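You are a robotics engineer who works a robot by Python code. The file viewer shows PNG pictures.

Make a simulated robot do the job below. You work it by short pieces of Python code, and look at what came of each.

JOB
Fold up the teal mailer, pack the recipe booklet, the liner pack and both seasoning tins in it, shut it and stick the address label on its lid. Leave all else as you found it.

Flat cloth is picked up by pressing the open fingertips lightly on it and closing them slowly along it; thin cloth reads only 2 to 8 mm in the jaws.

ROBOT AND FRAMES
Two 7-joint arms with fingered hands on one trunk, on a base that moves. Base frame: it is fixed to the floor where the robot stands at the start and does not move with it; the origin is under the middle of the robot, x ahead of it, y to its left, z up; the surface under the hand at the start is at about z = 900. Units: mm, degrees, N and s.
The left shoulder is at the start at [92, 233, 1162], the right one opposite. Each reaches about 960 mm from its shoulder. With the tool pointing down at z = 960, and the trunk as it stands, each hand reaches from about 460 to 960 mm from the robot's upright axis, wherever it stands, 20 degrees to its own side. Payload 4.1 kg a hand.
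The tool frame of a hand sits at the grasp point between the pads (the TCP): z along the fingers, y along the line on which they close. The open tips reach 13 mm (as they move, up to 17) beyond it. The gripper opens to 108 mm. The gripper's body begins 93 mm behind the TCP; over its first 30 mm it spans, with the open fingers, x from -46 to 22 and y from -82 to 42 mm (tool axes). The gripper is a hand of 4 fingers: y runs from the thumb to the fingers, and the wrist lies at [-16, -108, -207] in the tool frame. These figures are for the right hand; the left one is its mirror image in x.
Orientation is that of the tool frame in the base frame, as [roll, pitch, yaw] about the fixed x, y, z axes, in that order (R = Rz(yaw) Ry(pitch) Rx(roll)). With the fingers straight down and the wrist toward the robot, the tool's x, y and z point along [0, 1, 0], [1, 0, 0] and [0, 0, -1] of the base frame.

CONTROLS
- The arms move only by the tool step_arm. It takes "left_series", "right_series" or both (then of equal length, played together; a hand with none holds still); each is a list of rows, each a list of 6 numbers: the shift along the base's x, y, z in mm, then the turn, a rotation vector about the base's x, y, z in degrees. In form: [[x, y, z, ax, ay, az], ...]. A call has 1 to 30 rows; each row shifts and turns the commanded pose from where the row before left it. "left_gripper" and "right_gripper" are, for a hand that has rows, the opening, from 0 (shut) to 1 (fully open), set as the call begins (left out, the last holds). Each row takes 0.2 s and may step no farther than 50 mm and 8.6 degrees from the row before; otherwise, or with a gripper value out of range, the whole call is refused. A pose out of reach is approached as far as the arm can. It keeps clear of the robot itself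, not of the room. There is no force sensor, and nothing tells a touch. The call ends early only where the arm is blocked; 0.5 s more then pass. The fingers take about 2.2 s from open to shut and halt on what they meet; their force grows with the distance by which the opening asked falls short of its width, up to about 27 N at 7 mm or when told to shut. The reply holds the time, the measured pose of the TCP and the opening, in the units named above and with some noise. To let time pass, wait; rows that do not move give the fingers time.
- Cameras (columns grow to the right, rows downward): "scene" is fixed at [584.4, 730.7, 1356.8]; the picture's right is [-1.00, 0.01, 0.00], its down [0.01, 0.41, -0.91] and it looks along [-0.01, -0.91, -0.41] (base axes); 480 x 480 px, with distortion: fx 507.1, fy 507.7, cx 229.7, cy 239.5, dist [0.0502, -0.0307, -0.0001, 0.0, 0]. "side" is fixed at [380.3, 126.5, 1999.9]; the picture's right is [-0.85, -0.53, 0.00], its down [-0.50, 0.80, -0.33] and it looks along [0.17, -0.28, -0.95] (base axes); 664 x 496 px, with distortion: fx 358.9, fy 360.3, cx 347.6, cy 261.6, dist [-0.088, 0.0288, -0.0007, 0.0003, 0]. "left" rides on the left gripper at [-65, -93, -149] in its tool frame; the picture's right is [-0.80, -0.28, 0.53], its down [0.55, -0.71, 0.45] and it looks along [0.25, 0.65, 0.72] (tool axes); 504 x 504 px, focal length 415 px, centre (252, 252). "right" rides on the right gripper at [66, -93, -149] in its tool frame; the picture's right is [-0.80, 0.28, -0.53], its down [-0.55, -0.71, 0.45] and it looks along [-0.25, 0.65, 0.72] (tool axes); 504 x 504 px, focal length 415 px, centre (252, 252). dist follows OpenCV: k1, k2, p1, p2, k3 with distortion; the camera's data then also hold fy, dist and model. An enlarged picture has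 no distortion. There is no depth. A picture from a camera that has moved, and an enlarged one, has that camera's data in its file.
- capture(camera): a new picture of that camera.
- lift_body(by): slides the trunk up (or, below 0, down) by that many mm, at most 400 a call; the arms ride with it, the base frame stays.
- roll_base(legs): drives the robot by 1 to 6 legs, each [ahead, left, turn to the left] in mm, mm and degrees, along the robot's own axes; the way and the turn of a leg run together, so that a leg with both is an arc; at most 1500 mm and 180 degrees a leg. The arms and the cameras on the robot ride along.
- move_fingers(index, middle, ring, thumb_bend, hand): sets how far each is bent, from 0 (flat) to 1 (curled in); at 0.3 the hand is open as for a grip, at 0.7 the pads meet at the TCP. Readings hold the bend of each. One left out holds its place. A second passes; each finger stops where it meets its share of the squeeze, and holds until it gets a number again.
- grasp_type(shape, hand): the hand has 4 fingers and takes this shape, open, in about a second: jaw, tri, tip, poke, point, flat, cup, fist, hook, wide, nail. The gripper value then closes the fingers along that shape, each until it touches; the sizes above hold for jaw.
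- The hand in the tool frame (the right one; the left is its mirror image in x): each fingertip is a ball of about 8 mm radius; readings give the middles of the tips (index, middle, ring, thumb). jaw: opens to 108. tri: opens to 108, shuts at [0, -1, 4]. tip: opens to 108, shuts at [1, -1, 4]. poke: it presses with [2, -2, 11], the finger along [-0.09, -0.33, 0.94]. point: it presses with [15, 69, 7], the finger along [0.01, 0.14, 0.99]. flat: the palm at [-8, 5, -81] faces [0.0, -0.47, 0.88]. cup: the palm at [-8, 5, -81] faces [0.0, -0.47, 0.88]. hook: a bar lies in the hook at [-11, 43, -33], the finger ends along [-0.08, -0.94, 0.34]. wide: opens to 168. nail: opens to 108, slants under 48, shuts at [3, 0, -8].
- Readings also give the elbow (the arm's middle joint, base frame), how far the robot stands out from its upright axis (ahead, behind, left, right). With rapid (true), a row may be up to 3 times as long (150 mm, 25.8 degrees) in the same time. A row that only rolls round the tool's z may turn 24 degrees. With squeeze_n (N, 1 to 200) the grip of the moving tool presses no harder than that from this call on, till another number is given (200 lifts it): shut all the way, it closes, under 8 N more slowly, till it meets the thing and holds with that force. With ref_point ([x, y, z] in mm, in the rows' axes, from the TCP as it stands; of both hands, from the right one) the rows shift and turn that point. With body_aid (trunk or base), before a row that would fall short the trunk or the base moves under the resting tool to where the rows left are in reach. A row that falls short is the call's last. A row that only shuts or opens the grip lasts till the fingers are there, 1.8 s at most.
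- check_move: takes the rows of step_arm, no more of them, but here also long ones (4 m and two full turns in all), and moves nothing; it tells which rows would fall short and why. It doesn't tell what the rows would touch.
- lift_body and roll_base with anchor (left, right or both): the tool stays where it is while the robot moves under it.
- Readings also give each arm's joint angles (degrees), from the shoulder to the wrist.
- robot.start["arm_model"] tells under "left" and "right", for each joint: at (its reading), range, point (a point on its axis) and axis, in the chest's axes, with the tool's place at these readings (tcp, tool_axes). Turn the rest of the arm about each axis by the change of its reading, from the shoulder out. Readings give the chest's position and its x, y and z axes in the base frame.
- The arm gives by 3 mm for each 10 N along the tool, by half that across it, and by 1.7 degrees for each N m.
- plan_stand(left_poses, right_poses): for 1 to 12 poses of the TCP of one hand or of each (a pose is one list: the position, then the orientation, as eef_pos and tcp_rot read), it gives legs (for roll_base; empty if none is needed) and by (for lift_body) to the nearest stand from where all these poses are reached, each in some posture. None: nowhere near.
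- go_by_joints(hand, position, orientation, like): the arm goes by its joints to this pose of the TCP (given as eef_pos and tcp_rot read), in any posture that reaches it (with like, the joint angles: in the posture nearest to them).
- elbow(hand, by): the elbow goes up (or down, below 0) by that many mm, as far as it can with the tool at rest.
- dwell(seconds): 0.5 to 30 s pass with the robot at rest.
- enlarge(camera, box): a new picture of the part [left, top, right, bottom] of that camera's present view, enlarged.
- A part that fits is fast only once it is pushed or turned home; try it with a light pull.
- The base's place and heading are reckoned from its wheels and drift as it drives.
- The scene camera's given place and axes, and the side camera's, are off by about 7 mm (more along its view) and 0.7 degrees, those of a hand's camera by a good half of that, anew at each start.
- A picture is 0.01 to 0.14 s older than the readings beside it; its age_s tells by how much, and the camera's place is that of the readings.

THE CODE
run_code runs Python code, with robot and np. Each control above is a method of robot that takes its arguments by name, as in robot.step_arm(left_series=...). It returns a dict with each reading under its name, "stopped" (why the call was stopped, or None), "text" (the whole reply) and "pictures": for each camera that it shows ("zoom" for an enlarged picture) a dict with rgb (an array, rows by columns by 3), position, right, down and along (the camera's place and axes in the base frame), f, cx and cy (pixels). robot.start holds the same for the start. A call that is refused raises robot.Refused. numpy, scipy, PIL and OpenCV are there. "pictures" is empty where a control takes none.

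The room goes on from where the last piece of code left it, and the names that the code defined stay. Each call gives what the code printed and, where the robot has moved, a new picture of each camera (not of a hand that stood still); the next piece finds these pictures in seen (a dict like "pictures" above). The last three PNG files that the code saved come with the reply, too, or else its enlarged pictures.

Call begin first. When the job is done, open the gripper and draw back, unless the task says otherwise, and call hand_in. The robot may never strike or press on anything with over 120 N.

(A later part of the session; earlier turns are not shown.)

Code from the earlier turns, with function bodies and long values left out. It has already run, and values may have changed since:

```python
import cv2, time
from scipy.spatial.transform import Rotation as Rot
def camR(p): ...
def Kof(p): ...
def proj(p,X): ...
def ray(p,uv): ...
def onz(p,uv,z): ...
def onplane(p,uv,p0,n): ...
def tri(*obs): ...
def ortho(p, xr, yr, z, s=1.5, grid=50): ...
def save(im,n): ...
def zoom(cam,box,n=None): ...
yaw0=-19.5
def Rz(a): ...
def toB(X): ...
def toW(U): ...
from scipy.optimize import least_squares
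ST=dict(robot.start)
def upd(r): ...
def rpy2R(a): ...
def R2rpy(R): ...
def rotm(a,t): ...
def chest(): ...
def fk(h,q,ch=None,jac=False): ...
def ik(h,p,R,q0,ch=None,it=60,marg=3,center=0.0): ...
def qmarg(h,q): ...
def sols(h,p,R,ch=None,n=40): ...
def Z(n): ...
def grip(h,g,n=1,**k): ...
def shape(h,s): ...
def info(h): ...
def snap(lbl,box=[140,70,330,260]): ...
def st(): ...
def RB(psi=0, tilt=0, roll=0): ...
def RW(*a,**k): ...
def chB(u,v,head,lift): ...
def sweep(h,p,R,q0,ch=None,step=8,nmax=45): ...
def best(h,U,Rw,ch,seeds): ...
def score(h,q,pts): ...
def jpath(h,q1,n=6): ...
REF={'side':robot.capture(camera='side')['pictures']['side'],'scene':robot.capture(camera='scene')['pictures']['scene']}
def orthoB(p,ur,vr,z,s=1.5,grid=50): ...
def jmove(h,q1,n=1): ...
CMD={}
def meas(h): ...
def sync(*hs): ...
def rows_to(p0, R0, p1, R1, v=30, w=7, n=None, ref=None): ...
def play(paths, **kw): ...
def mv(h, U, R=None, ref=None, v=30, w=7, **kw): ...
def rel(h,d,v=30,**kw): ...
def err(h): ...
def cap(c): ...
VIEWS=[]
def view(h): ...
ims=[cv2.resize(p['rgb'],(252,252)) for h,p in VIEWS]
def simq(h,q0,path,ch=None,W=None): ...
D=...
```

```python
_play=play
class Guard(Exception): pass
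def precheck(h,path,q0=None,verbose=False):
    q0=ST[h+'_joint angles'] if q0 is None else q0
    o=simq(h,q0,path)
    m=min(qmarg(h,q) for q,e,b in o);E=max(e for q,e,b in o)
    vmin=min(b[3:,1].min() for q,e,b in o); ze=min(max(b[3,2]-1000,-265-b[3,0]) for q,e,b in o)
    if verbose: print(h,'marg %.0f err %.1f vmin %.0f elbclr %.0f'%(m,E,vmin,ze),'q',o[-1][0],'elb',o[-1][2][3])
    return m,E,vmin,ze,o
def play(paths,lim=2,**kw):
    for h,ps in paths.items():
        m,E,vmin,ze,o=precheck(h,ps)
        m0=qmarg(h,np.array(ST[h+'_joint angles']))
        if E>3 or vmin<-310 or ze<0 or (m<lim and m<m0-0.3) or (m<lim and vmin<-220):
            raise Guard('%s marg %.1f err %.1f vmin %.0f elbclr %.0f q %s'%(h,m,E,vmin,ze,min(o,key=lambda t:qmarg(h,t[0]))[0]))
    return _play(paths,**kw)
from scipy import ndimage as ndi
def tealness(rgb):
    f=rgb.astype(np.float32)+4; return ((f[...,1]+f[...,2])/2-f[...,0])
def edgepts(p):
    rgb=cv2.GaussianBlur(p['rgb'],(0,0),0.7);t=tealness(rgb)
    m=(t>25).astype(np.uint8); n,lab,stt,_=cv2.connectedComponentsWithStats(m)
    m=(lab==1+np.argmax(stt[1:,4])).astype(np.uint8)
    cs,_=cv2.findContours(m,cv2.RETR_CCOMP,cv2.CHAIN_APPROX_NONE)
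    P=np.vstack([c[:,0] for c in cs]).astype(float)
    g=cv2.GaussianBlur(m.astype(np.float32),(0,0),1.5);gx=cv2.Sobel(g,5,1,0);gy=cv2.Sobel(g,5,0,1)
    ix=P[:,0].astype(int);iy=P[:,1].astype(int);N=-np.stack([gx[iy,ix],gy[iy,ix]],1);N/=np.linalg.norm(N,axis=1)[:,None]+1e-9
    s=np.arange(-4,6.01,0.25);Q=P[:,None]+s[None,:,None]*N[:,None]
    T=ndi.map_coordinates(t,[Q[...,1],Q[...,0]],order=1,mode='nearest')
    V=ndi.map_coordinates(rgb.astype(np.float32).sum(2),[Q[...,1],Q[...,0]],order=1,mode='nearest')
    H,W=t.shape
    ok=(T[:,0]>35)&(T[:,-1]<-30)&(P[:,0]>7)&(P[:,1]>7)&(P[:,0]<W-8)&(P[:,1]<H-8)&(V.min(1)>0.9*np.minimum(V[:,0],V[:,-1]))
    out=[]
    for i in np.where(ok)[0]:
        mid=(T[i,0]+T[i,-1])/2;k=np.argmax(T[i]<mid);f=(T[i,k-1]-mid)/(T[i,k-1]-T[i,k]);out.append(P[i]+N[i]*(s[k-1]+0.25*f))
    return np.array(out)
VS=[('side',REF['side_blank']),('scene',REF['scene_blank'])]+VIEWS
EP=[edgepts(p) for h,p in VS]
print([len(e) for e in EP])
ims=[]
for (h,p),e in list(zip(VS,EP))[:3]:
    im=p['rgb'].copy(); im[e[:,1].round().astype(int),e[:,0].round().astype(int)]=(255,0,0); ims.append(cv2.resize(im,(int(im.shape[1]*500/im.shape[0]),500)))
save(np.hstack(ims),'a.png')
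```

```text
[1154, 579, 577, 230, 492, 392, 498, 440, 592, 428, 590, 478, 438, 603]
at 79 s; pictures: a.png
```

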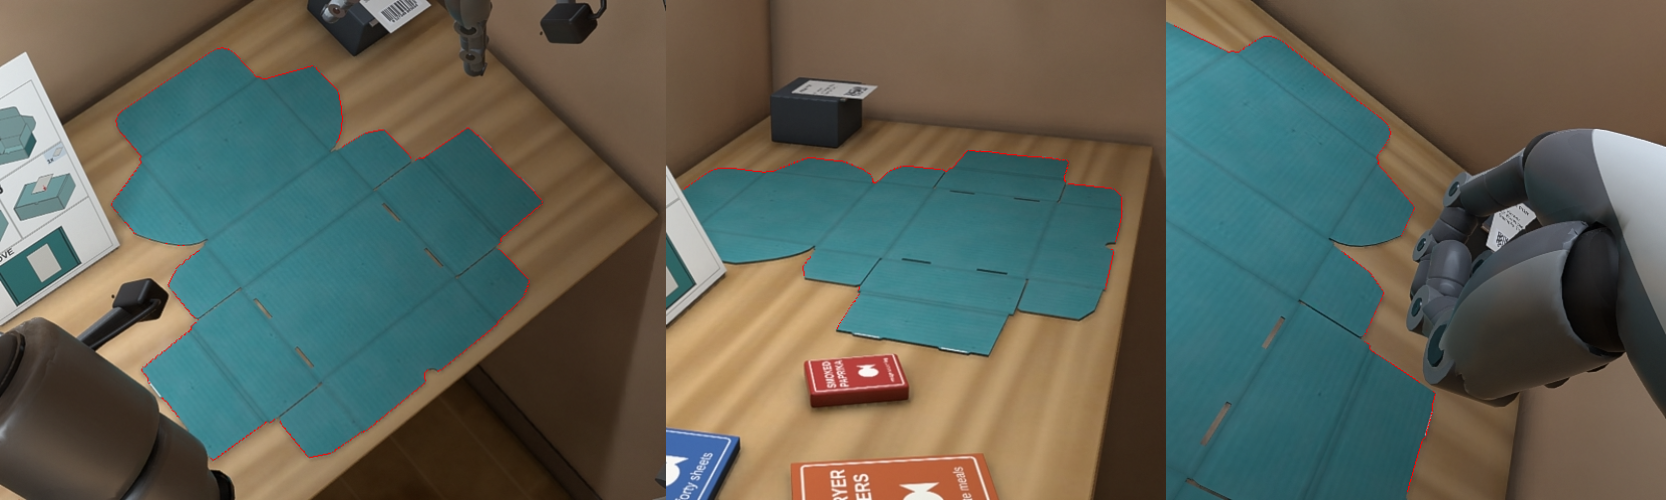

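```python
half0=np.array([(-164,0),(-164,119),(-161,121),(-159,168),(-146,195),(-84,195),(-82,205),(-78,206),(-76,292),(75,292),(78,206),(82,205),(84,194),(146,194),(159,168),(161,120),(165,110),(167,110),(172,130),(185,150),(206,168),(233,183),(288,183),(313,110),(321,110),(321,105),(378,105),(394,99),(400,83),(400,0)],float)
cams=['side','scene','right','left']
COR={c:np.zeros(6) for c in cams}
def corr(c,p,x=None):
    x=COR[c] if x is None else x
    R=camR(p); q=dict(p); q['position']=np.array(p['position'])+x[:3]@R
    Rn=Rot.from_rotvec(np.radians(x[3:])).as_matrix()@R
    q['right'],q['down'],q['along']=Rn; return q
NP=[cv2.undistortPoints(e[::3].reshape(-1,1,2),Kof(p),p.get('dist',None)).reshape(-1,2) for (h,p),e in zip(VS,EP)]
def segd(P,poly):
    a=poly[:-1];d=poly[1:]-a;t=np.clip(((P[:,None]-a)*d).sum(2)/((d*d).sum(1)+1e-9),0,1)
    r=P[:,None]-a-t[...,None]*d;dist=np.linalg.norm(r,axis=2);k=dist.argmin(1);i=np.arange(len(P))
    return dist[i,k]*np.sign(r[i,k,0]*d[k,1]-r[i,k,1]*d[k,0])
def resid(x,split=False):
    z0,ox,oy,ya=x[:4];cx=x[4:28].reshape(4,6);half=half0+x[28:].reshape(-1,2);out=[]
    for (h,p),n in zip(VS,NP):
        q=corr(h,p,cx[cams.index(h)]);v=np.c_[n,np.ones(len(n))]@camR(q);o=q['position']
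        X=o+v*((z0-o[2])/v[:,2])[:,None];U=((X-[ox,oy,0])@Rz(ya))[:,:2];U[:,1]=np.abs(U[:,1])
        out.append(segd(U,half))
    if split: return out
    return np.r_[np.concatenate(out),(cx/np.array([[7,7,10,.7,.7,.7]]*2+[[4,4,5,.4,.4,.4]]*2)).ravel()*2,x[28:]*0.3]
x0=np.r_[903,424,-350,-20,np.zeros(24),np.zeros(half0.size)]
t0=time.time()
s=least_squares(resid,x0,loss='soft_l1',f_scale=3,max_nfev=25); s=least_squares(resid,s.x,loss='cauchy',f_scale=1,max_nfev=25)
x=s.x;print(time.time()-t0,np.round(x[:4],2).tolist());print(np.round(x[4:28].reshape(4,6),2).tolist())
print([round(float(np.median(np.abs(r))),2) for r in resid(x,True)])
print(half0+x[28:].reshape(-1,2))
```

```text
53.839256048202515 [903.01, 412.91, -352.42, -20.35]
[[13.06, -1.07, -3.0, 0.17, 0.08, -0.17], [-4.15, -7.73, 11.82, -0.5, -0.12, -0.33], [-0.09, 1.77, 4.77, -0.37, 0.01, 0.09], [-1.62, 5.67, 5.22, -0.53, -0.15, 0.33]]
[0.18, 0.27, 0.33, 0.8, 0.47, 0.55, 0.38, 0.18, 0.48, 1.2, 1.2, 0.57, 0.21, 0.18]
[[-164.5   -0. ]
 [-164.6  117.8]
 [-162.3  120.6]
 [-159.1  168.8]
 [-146.5  194.1]
 [ -83.5  193.9]
 [ -82.3  203.5]
 [ -78.6  206.5]
 [ -75.6  292.7]
 [  74.4  292.6]
 [  77.7  205. ]
 [  81.5  204.6]
 [  81.6  193.9]
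 [ 145.2  193.9]
 [ 157.9  168.7]
 [ 161.2  119. ]
 [ 166.5  110.8]
 [ 165.9  110.3]
 [ 172.   131.2]
 [ 185.1  149.1]
 [ 206.8  167.4]
 [ 233.1  183.6]
 [ 288.9  183.7]
 [ 314.9  111.2]
 [ 321.9  109.2]
 [ 323.4  105.2]
 [ 381.2  105.1]
 [ 394.2   98.6]
 [ 399.5   86.6]
 [ 399.9   -0. ]]
at 79 s; pictures: none, as the robot has not moved
```

```python
for i,c in enumerate(cams): COR[c]=x[4:28].reshape(4,6)[i].copy()
O=np.array([x[1],x[2],0.]);yaw0=float(x[3]);HALF=half0+x[28:].reshape(-1,2)
def cap(c): return corr(c,robot.capture(camera=c)['pictures'][c])
def zoom(cam,box,n=None):
    p=corr(cam,robot.enlarge(camera=cam,box=[int(b) for b in box])['pictures']['zoom'])
    if n: save(p['rgb'],n)
    return p
def projB(p,U): return proj(p,toW(np.asarray(U,float).reshape(-1,3)))
def zat(cam,U,half,n=None):
    p=cap(cam);c=projB(p,U)[0];H,W=p['rgb'].shape[:2]
    d=np.dot(toW(U)-p['position'],p['along']);hh=min(max(half*p['f']/d,H/12),H/2);hw=hh*W/H
    cx=np.clip(c[0],hw,W-hw);cy=np.clip(c[1],hh,H-hh)
    return zoom(cam,[cx-hw,cy-hh,cx+hw,cy+hh],n)
def onzB(p,uv,z): return toB(onz(p,uv,z))
def onB(p,uv,axis,val):
    n=np.zeros(3);n[axis]=1;return toB(onplane(p,uv,toW(n*val),Rz(yaw0)@n))
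def triB(*o):
    X,e=tri(*o);return toB(X),e
sync()
pz=zoom('side',[90,90,560,442])
save(orthoB(pz,(-230,470),(-450,1150),900,0.95),'a.png')
pz=zat('side',[0,0,900],230)
save(orthoB(pz,(-200,200),(-310,310),903,2.0,20),'b.png')
```

```text
at 79 s; pictures: a.png, b.png
```

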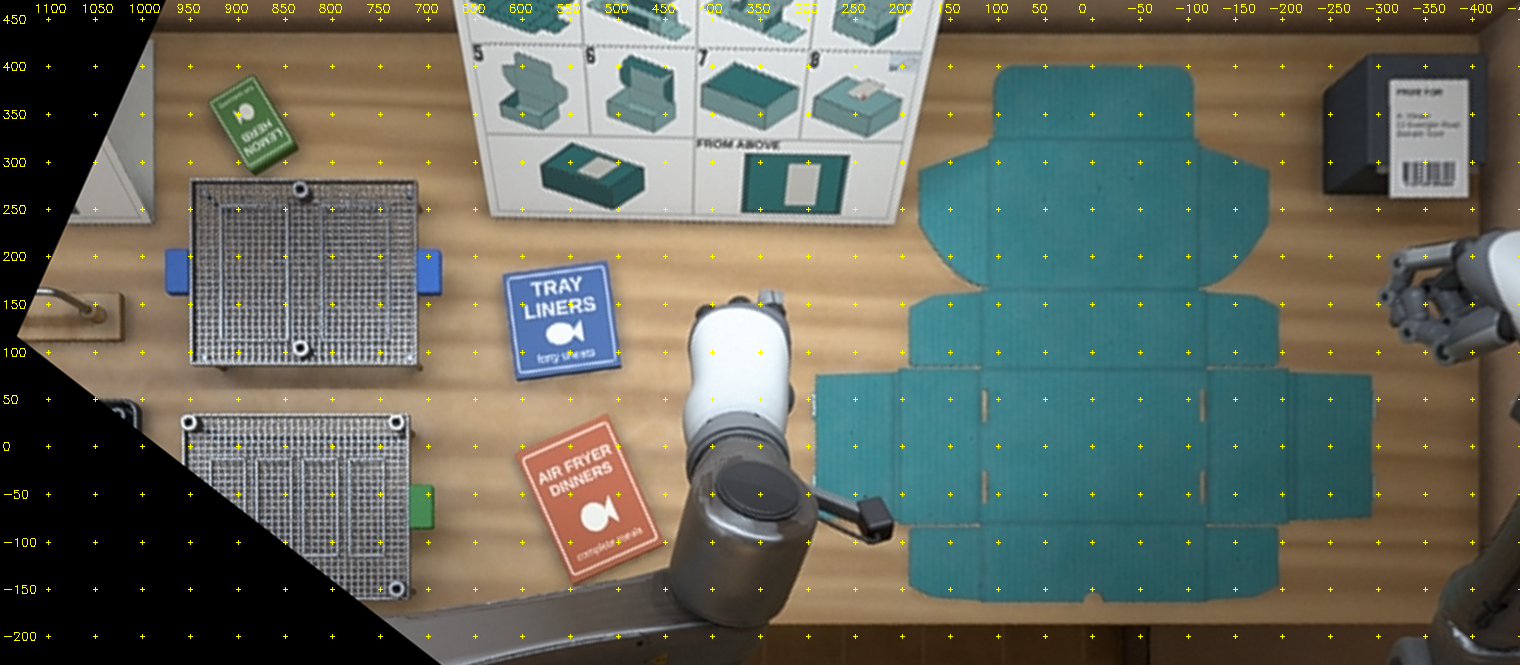

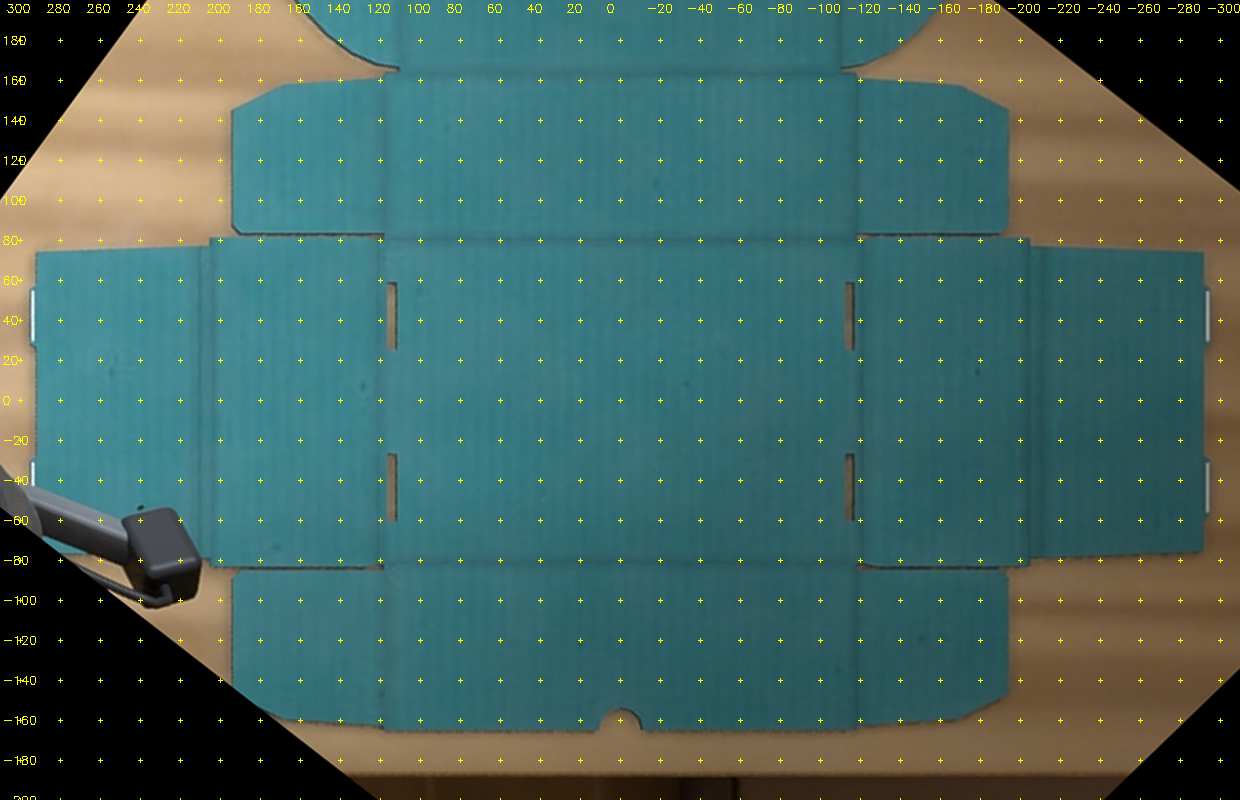

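```python
def mvc(h,U,R=None,ref=None,**k):
    ok=mv(h,U,R,ref,**k)
    if not ok: return False
    sync(h); return mv(h,U,R,ref,**k)
def tips(h):
    p,R=meas(h); return toB(p+np.array(ST[h+'_fingertips'])@R.T)
def elb(h,by): upd(robot.elbow(hand=h,by=by)); sync(h)
sync()
mv('right',[-20,-100,1120],RB(0,20)); elb('right',-60); st()
shape('left','jaw');grip('left',0.6);shape('right','nail');grip('right',0.44);sync()
precheck('left',rows_to(*CMD['left'],toW([25,75,1000]),RW(-70,0)),verbose=True)
precheck('right',rows_to(*CMD['right'],toW([-145,-60,960]),RW(0,5)),verbose=True)
mv('right',[-145,-60,960],RB(0,5)); mvc('left',[25,75,940],RB(-70,0)); st(); info('left');info('right');print(tips('left'),tips('right'))
```

```text
left B [   2.6  380.3 1198.9] [169.9, 0.4, 70.4] q [81.5, 86.7, -99.9, 144.3, 26.0, -66.0, 102.4] elbB [-272.6  692.8 1478.5]
right B [ -21.8  -99.6 1123.9] [160.1, -0.1, 69.9] q [11.7, 13.9, -19.6, 136.5, -4.1, -88.8, 23.5] elbB [-407.1 -192.8 1028.2]
t 81.7 stopped None robot [-67.9, -28.3, -24.3] chest [-65.8, -27.0, 1388.2] out [604.0, 289.0, 653.0, 386.0]
left marg 2 err 0.1 vmin 151 elbclr 400 q [  86.8   36.6 -116.8  101.7   37.2  -15.2   58.8] elb [ -83.1  447.9 1403.8]
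right marg 8 err 0.0 vmin -185 elbclr 164 q [-10.6  11.4 -31.2 132.6 -13.4 -79.9  25.1] elb [-563.3 -159.3 1012.4]
left B [ 25.7  76.1 941.5] [179.8, 0.2, -0.4] q [79.8, 33.7, -117.2, 94.8, 27.4, -13.0, 63.7] elbB [ -86.2  441.5 1352.7]
right B [-145.2  -63.3  956.2] [175.0, 0.2, 69.6] q [-10.8, 12.6, -32.2, 132.2, -14.0, -78.9, 26.6] elbB [-565.7 -166.2 1015.6]
t 93.1 stopped None robot [-67.9, -28.3, -24.3] chest [-64.2, -28.6, 1390.7] out [658.0, 289.0, 416.0, 379.0]
left [463.5, -290.0, 941.5] [179.8, 0.2, -0.4] w 63.9 jaw [0.46, 0.46, 0.46, 0.47] [[-7.9, 39.8, 3.5], [9.6, 39.2, 3.8], [27.4, 41.4, -0.4], [4.8, -39.1, 3.6]]
right [254.7, -361.3, 956.2] [175.0, 0.2, 69.6] w 48.2 nail [0.59, 0.93, 0.95, 0.31] [[0.7, 30.3, -8.5], [-9.5, -3.8, -50.4], [-27.4, -8.4, -59.0], [-1.9, -31.9, -9.3]]
[[ 31.9  36.  938.2]
 [ 48.1  42.5 937.8]
 [ 65.6  46.5 941.9]
 [ 16.9 114.5 937.7]] [[-115.8  -62.6  967.3]
 [-153.4  -72.7 1006.1]
 [-158.8  -90.5 1014.3]
 [-177.8  -65.2  962.7]]
at 93 s; pictures: scene, right, left, side
```

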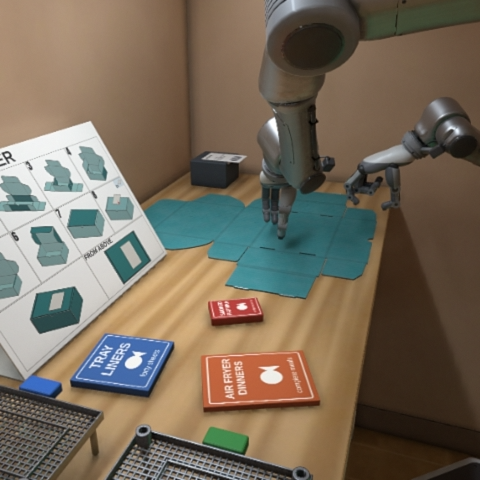

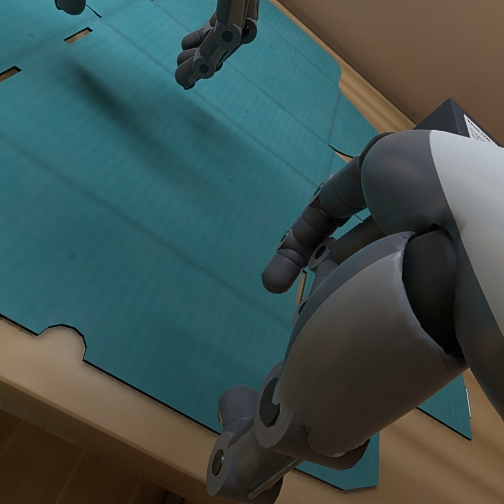

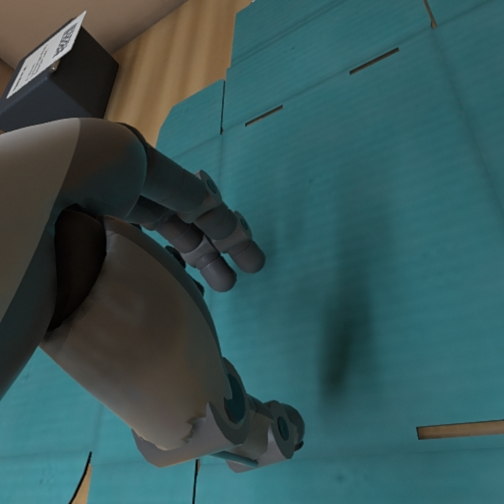

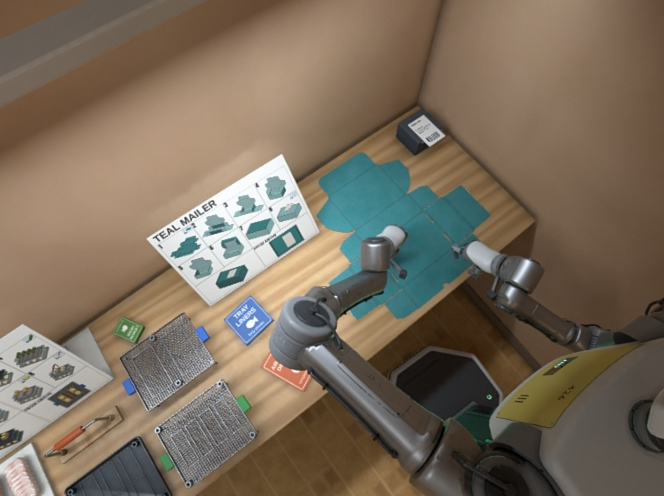

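```python
mvc('left',[20,62,921],RB(-70,0))
for k in range(9):
    rel('left',[0,0,-1]); print(toB(CMD['left'][0]),err('left'),tips('left')[[0,1,3],2],np.array(ST['left_fingertips'])[[0,3]].ravel())
mvc('right',[-145,-60,925],RB(0,5))
print(tips('right'))
zat('scene',tips('right')[3],30,'a.png')
```

```text
[ 20.  62. 920.] (array([ 0.1, -0.4, -2.2]), array([-0.2,  0. , -0.1])) [914.5 914.1 914.1] [ -7.9  39.8   3.5   4.8 -39.1   3.6]
[ 20.  62. 919.] (array([-0.9, -0.1, -3. ]), array([-0.2,  0. , -0.1])) [912.7 912.3 912.3] [ -7.9  39.8   3.5   4.8 -39.1   3.6]
[ 20.  62. 918.] (array([-2. ,  0.2, -1.5]), array([-0.3, -0. , -0.1])) [913.2 912.9 912.7] [ -7.9  39.8   3.5   4.8 -39.1   3.6]
[ 20.  62. 917.] (array([-1.8,  0.2, -0.6]), array([-0.3, -0. , -0.2])) [913.1 912.8 912.6] [ -7.9  39.8   3.5   4.8 -39.1   3.6]
[ 20.  62. 916.] (array([-1.8,  0. ,  0.4]), array([-0.5, -0.2, -0.1])) [913.2 912.9 912.5] [ -7.9  39.8   3.5   4.8 -39.1   3.6]
[ 20.  62. 915.] (array([-1.9, -0.1,  1.9]), array([-0.2, -0.2, -0.1])) [913.6 913.3 913.1] [ -7.9  39.8   3.5   4.8 -39.1   3.6]
[ 20.  62. 914.] (array([-0.5, -1.8,  1.7]), array([-0.1, -0.1, -0.2])) [912.3 911.8 912.8] [ -7.9  39.8   3.5   3.6 -40.8   2.8]
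[ 20.  62. 913.] (array([-0.6, -1.3,  2.8]), array([-0.2, -0.2,  0. ])) [912.4 912.2 912.6] [ -7.9  39.8   3.5   4.  -39.7   3.1]
[ 20.  62. 912.] (array([-0.6, -1.3,  3.7]), array([-0.2, -0.2, -0.1])) [912.3 912.1 912.5] [ -7.9  39.8   3.5   4.  -39.7   3.1]
[[-114.5  -58.9  935.5]
 [-152.2  -68.9  974.3]
 [-157.5  -86.8  982.5]
 [-176.6  -61.4  930.9]]
at 101 s; pictures: scene, right, left, side, a.png
```

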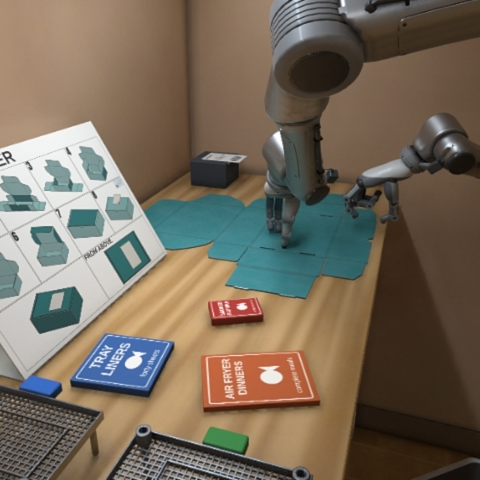

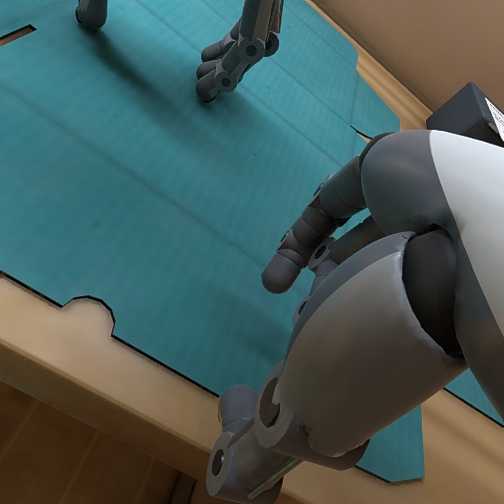

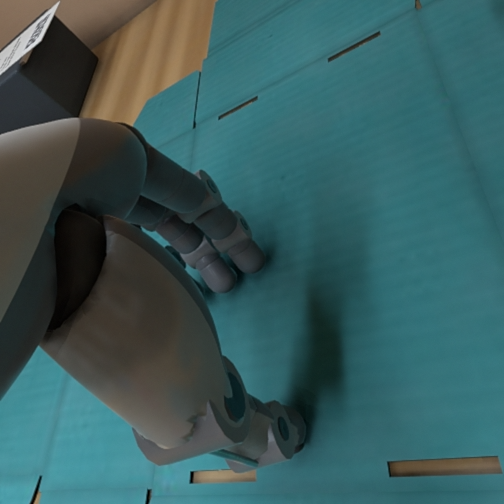

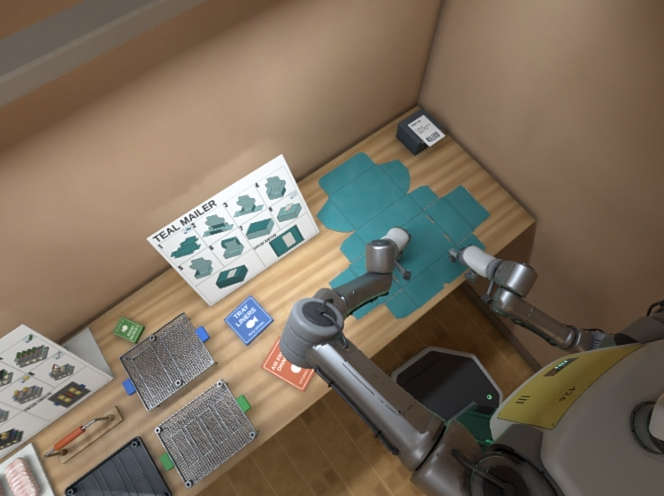

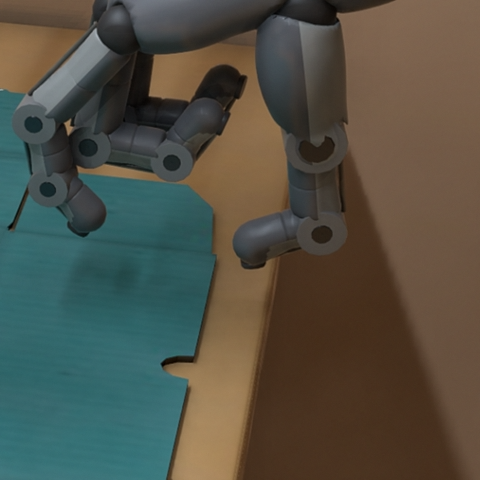

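```python
TH=np.array([-1.9,-31.9,-9.3])
mvc('right',[-175,-60,916],RB(0,5),ref=TH)
for k in range(8):
    rel('right',[0,0,-1]); print(err('right'),tips('right')[3],np.array(ST['right_fingertips'])[3])
zat('scene',tips('right')[3],30,'a.png')
```

```text
(array([0.2, 0.7, 2.5]), array([ 0.3, -0.1, -0.1])) [-174.8  -59.3  917.4] [ -1.9 -31.9  -9.3]
(array([-0.9,  0.4,  2.3]), array([ 0.3, -0.1, -0.1])) [-175.9  -59.6  916.2] [ -1.9 -31.9  -9.3]
(array([0.5, 0.4, 2.1]), array([ 0.2, -0.1, -0.1])) [-174.5  -59.6  915. ] [ -1.9 -31.9  -9.3]
(array([0.5, 0.4, 3.1]), array([ 0.3, -0.1, -0.1])) [-174.5  -59.6  915. ] [ -1.9 -31.9  -9.3]
(array([0.7, 0.4, 3.7]), array([ 0.3, -0.1, -0.1])) [-174.3  -59.7  914.6] [ -1.9 -31.9  -9.3]
(array([-0.2,  0.7,  4. ]), array([ 0.3, -0.1, -0.1])) [-175.3  -59.3  913.9] [ -1.9 -31.9  -9.3]
(array([ 0.3, -1.2,  2.3]), array([ 0.3, -0.1, -0.1])) [-174.8  -61.2  911.2] [ -1.9 -31.9  -9.3]
(array([-0.2, -0.4,  2.2]), array([ 0.3, -0.1, -0.1])) [-175.3  -60.4  910.1] [ -1.9 -31.9  -9.3]
at 107 s; pictures: scene, right, side, a.png
```

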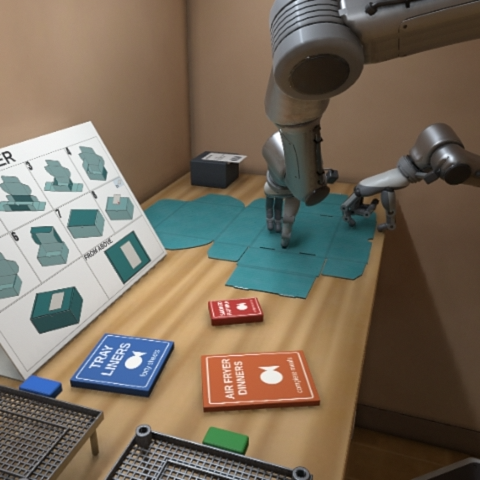

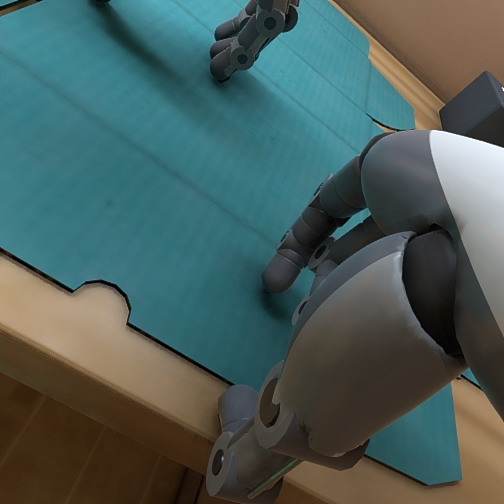

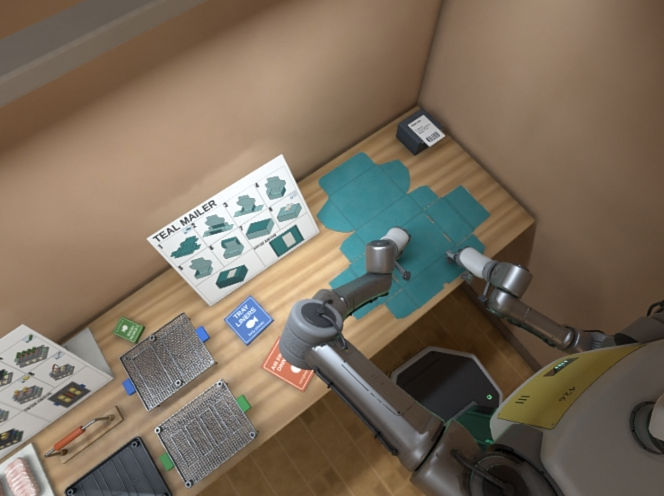

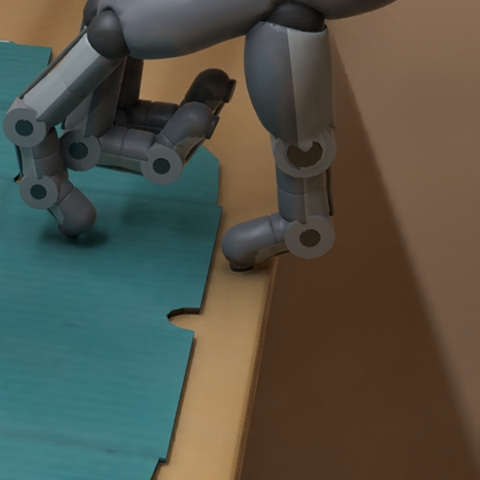

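```python
def fing(h,**k): return upd(robot.move_fingers(hand=h,**k))
rel('right',[0,0,12]); fing('right',index=0.0); info('right'); print(tips('right'))
rel('right',[0,0,-12]); print(err('right'),tips('right')[3])
for k in range(3):
    rel('right',[0,0,-1]); print(err('right'),tips('right')[3],np.array(ST['right_fingertips'])[3])
zat('scene',tips('right')[3],30,'a.png')
```

```text
right [257.9, -358.1, 916.6] [174.9, -0.3, 69.7] w 85.4 fingers [0.29, 0.93, 0.95, 0.42] [[8.9, 68.5, -6.5], [-9.5, -3.8, -50.4], [-27.4, -8.4, -59.0], [-1.9, -31.9, -9.3]]
[[ -75.7  -50.3  929.2]
 [-151.6  -69.   966.4]
 [-156.9  -86.9  974.5]
 [-176.   -61.2  923. ]]
(array([ 0.9, -0.3,  2.2]), array([ 0.3, -0.1,  0. ])) [-174.1  -60.4  910.1]
(array([ 1. , -0.5,  2.7]), array([ 0.3, -0.1,  0. ])) [-174.   -60.6  909.6] [ -1.9 -31.9  -9.3]
(array([-1.2, -0.2,  3.5]), array([0.3, 0. , 0. ])) [-176.2  -60.2  909.5] [ -1.9 -31.9  -9.3]
(array([-1.1, -0.1,  4.1]), array([0.3, 0. , 0. ])) [-176.1  -60.2  909.1] [ -1.9 -31.9  -9.3]
at 111 s; pictures: scene, right, side, a.png
```

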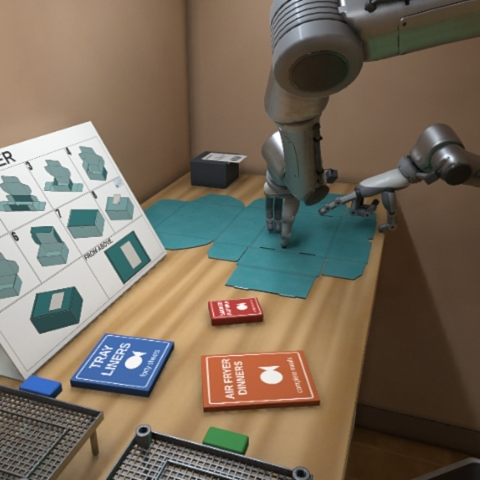

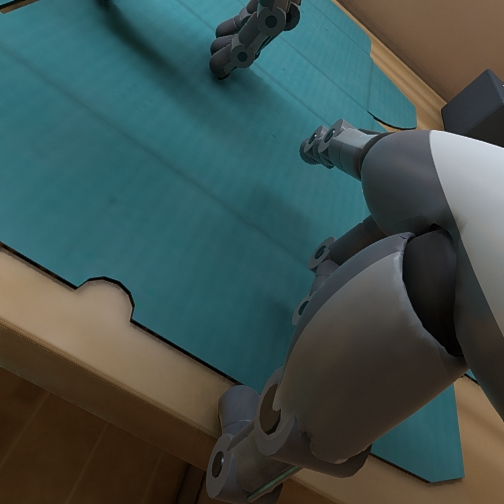

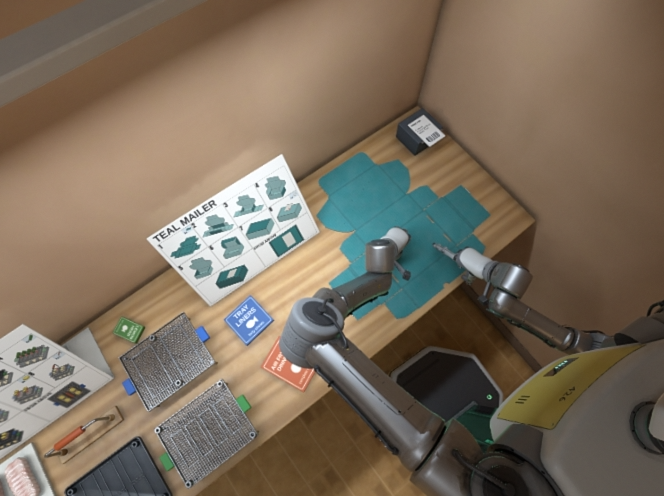

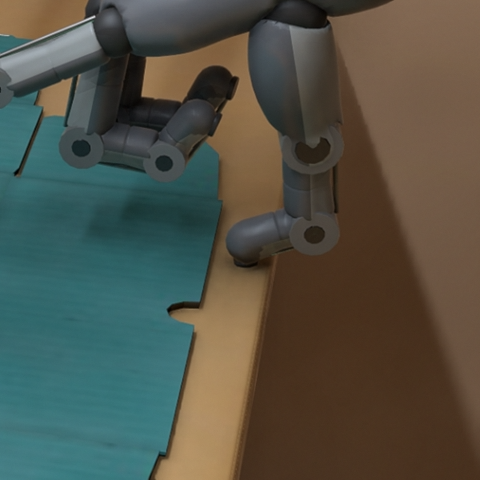

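```python
fing('right',index=0.0); info('right')
rel('right',[0,0,0.7])
ims=[]
for k in range(5):
    rel('right',[2.5,0,0]); print(err('right'),tips('right')[3],np.array(ST['right_fingertips'])[3])
    p=zat('scene',[-165,-60,910],30); ims.append(p['rgb'][160:320,140:340])
save(cv2.resize(np.hstack(ims),None,fx=1.5,fy=1.5,interpolation=cv2.INTER_CUBIC),'a.png')
```

```text
right [258.1, -357.1, 902.6] [175.1, -0.1, 69.6] w 123.0 fingers [0.0, 0.93, 0.95, 0.33] [[12.3, 103.2, -26.2], [-9.5, -3.8, -50.4], [-27.4, -8.4, -59.0], [-1.9, -31.9, -9.3]]
(array([-0.3, -0.6,  3.6]), array([ 0.1, -0. , -0.1])) [-172.8  -60.6  909.3] [ -1.9 -31.9  -9.3]
(array([-2.2, -1.1,  4. ]), array([ 0.1, -0. , -0.1])) [-173.8  -60.6  909.9] [ -1.4 -33.5  -9.7]
(array([0.9, 0.8, 1.9]), array([-0. ,  0. , -0.1])) [-168.3  -58.6  907.8] [ -1.4 -33.5  -9.7]
(array([-2.2,  0.2,  4.6]), array([-0. ,  0. , -0.1])) [-169.8  -60.2  909.9] [ -2.3 -34.6  -9.2]
(array([-2.1, -0.3,  4.3]), array([ 0.1,  0.1, -0.1])) [-167.4  -60.2  909.6] [ -1.8 -34.7  -9.1]
at 115 s; pictures: scene, right, side, a.png
```

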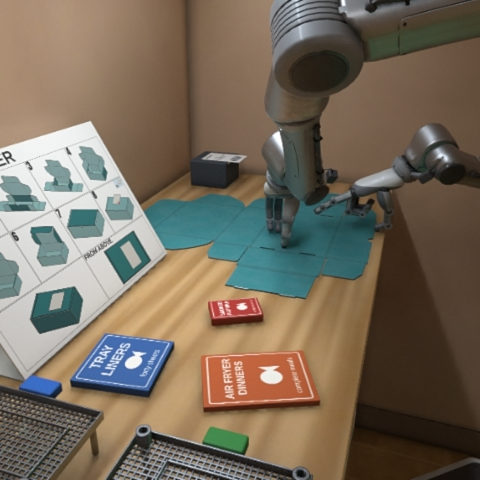

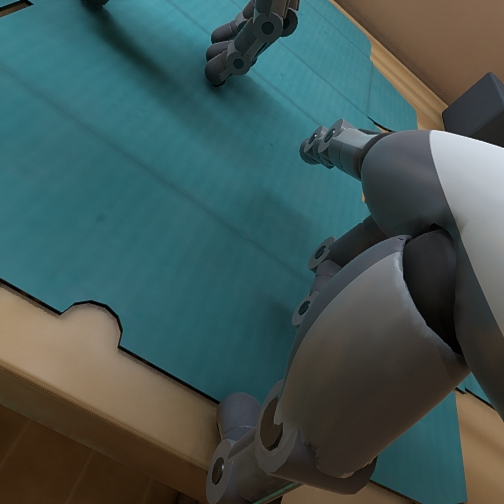

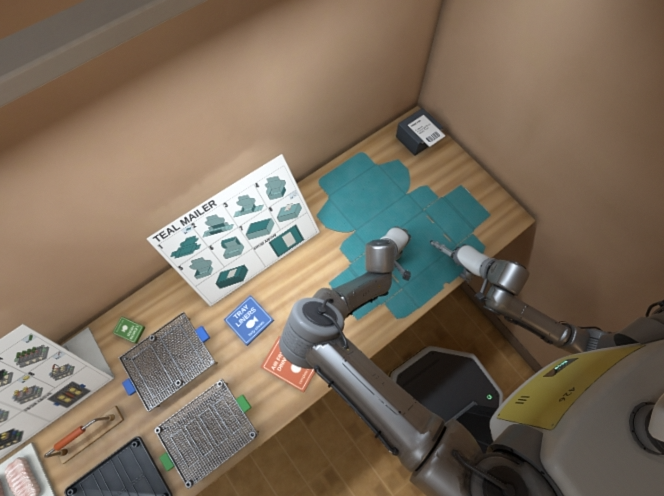

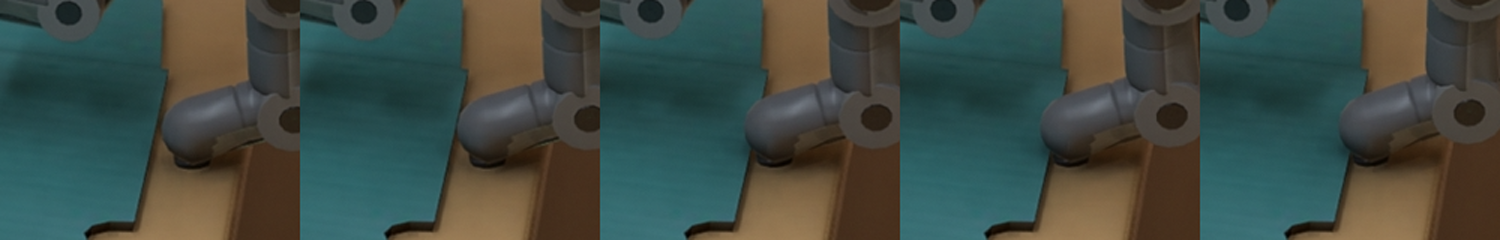

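```python
ims=[]
for d in [[2,0,0],[0,0,5],[1,0,6],[2,0,8],[3,0,8]]:
    rel('right',d,v=3); print(err('right'),tips('right')[3],np.array(ST['right_fingertips'])[3])
    p=zat('scene',[-165,-60,910],30); ims.append(p['rgb'][120:320,140:340])
save(cv2.resize(np.hstack(ims),None,fx=1.5,fy=1.5,interpolation=cv2.INTER_CUBIC),'a.png')
```

```text
(array([-1.8, -0.6,  4.5]), array([ 0.3,  0.1, -0.1])) [-166.5  -60.7  909.4] [ -2.  -36.2  -8.8]
(array([-0.3, -2.3,  1.1]), array([ 0.2, -0. , -0.1])) [-165.5  -61.4  909.8] [ -1.  -36.8  -7.7]
(array([ 0.5, -0.2,  3.3]), array([ 0.2, -0.3, -0.1])) [-159.8  -60.2  919.4] [ -1.9 -32.7  -9. ]
(array([ 1.6, -0.7,  2.8]), array([ 0.3, -0.1, -0.1])) [-156.7  -60.7  927. ] [ -1.9 -32.7  -9. ]
(array([ 0.2, -0.6,  3.3]), array([ 0.3, -0.1, -0.1])) [-155.1  -60.6  935.5] [ -1.9 -32.7  -9. ]
at 120 s; pictures: scene, right, side, a.png
```

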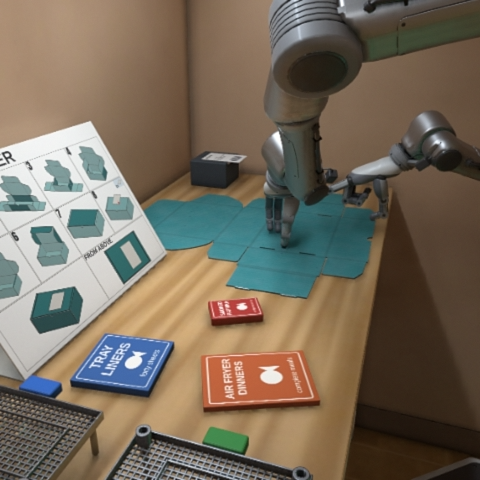

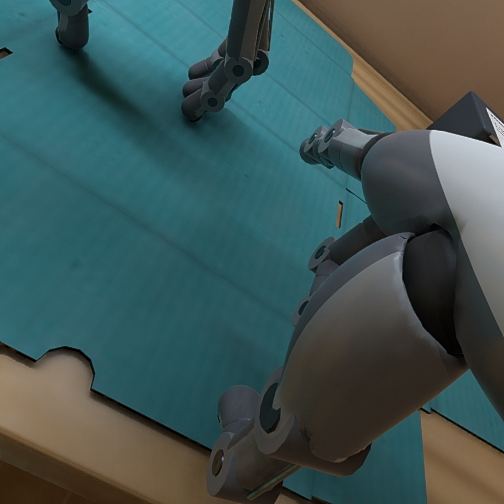

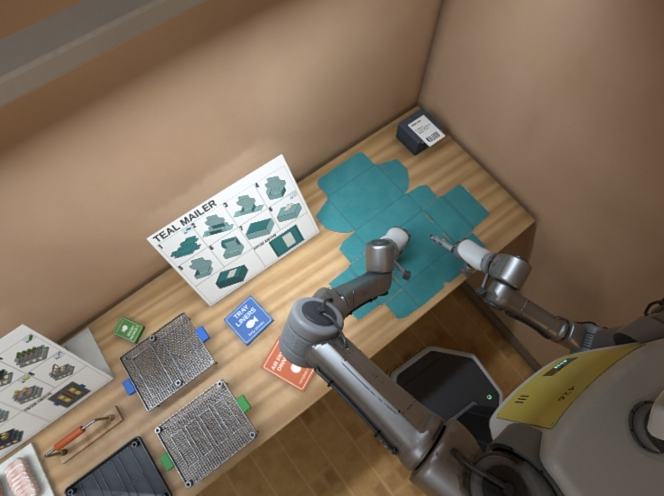

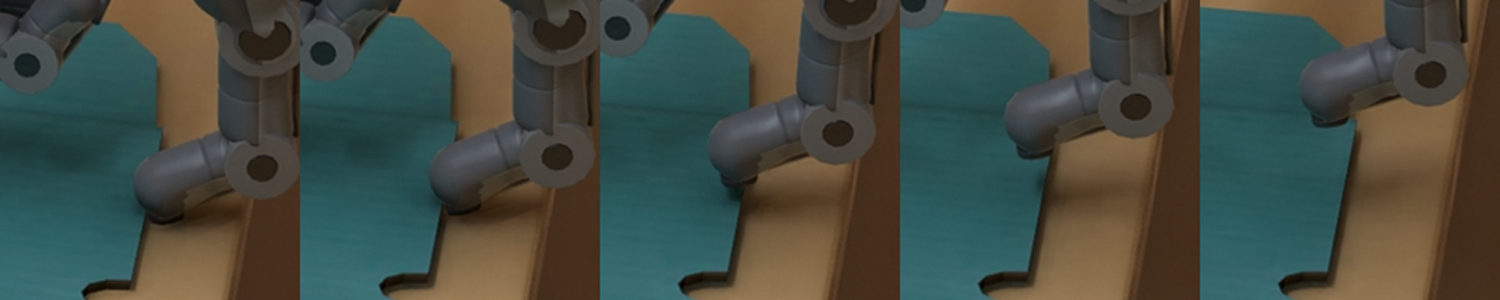

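```python
p=zat('scene',[-140,100,905],30,'a.png')
p2=zoom('right',[0,280,224,504],'b.png')
p3=zat('side',[-80,0,900],170)
save(orthoB(p3,(-200,100),(-310,310),903,2.0,20),'c.png')
```

```text
at 120 s; pictures: a.png, b.png, c.png
```

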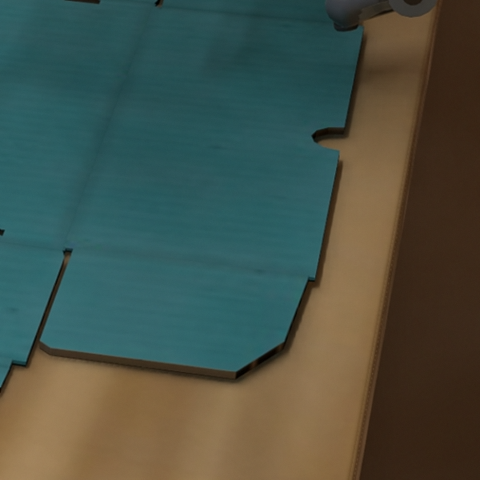

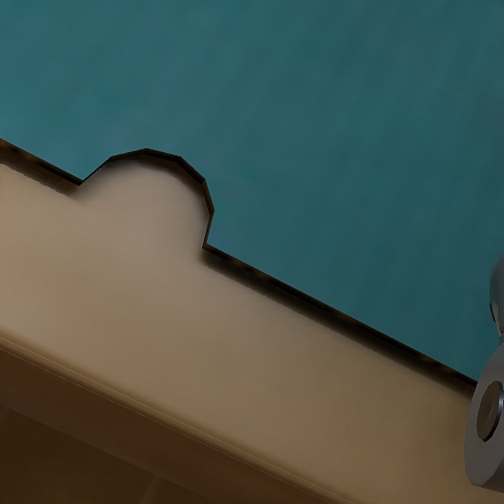

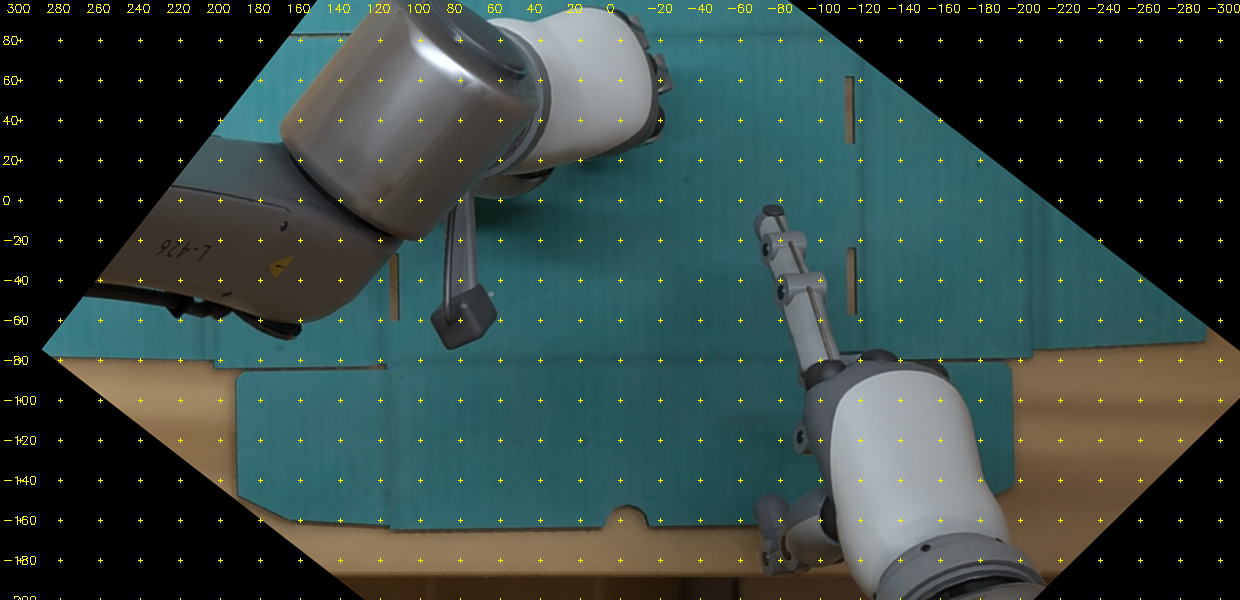

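```python
mv('right',[-178,-55,925],RB(0,5),ref=TH); mvc('right',[-175,-55,915],RB(0,5),ref=TH)
ims=[]
def shot(U,box=(110,310,150,330)):
    p=zat('scene',U,30); ims.append(p['rgb'][box[0]:box[1],box[2]:box[3]])
def sheet(n='a.png',cols=5,f=1.5):
    L=list(ims)+[np.zeros_like(ims[0])]*((-len(ims))%cols)
    save(cv2.resize(np.vstack([np.hstack(L[i:i+cols]) for i in range(0,len(L),cols)]),None,fx=f,fy=f,interpolation=cv2.INTER_CUBIC),n)
for d in [[0,0,-7],[5,0,0],[3,0,0],[3,0,0],[0,0,3],[0,0,3],[0.5,0,3],[0.5,0,4],[1,0,4],[1,0,4]]:
    rel('right',d,v=3); print(err('right')[0],tips('right')[3],np.array(ST['right_fingertips'])[3])
    shot([-165,-55,910])
sheet()
```

```text
[ 1.  -1.1  3.2] [-174.7  -56.1  910.8] [ -1.9 -32.7  -9. ]
[ 0.1 -1.2  2.6] [-170.7  -56.2  910.2] [ -1.9 -32.7  -9. ]
[ 2.2 -1.3  3.2] [-165.6  -56.3  910.8] [ -1.9 -32.7  -9. ]
[ 0.8 -0.8  1.8] [-165.3  -56.1  909. ] [ -2.2 -34.   -8.7]
[ 1.5 -0.5  2. ] [-163.1  -55.3  911.3] [ -1.7 -32.7  -7.7]
[ 0.6 -0.9  2.4] [-162.9  -55.   915.5] [ -1.  -31.5  -8.4]
[ 1.6 -0.9  1.5] [-161.4  -55.   917.5] [ -1.  -31.5  -8.4]
[ 0.3 -0.6  0.9] [-162.2  -54.6  920.9] [ -1.  -31.5  -8.4]
[ 1.8 -1.   3.3] [-159.8  -55.2  927.4] [ -1.  -31.5  -8.4]
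[ 1.1 -1.1  2.5] [-159.4  -55.2  930.5] [ -1.  -31.5  -8.4]
at 129 s; pictures: scene, right, side, a.png
```

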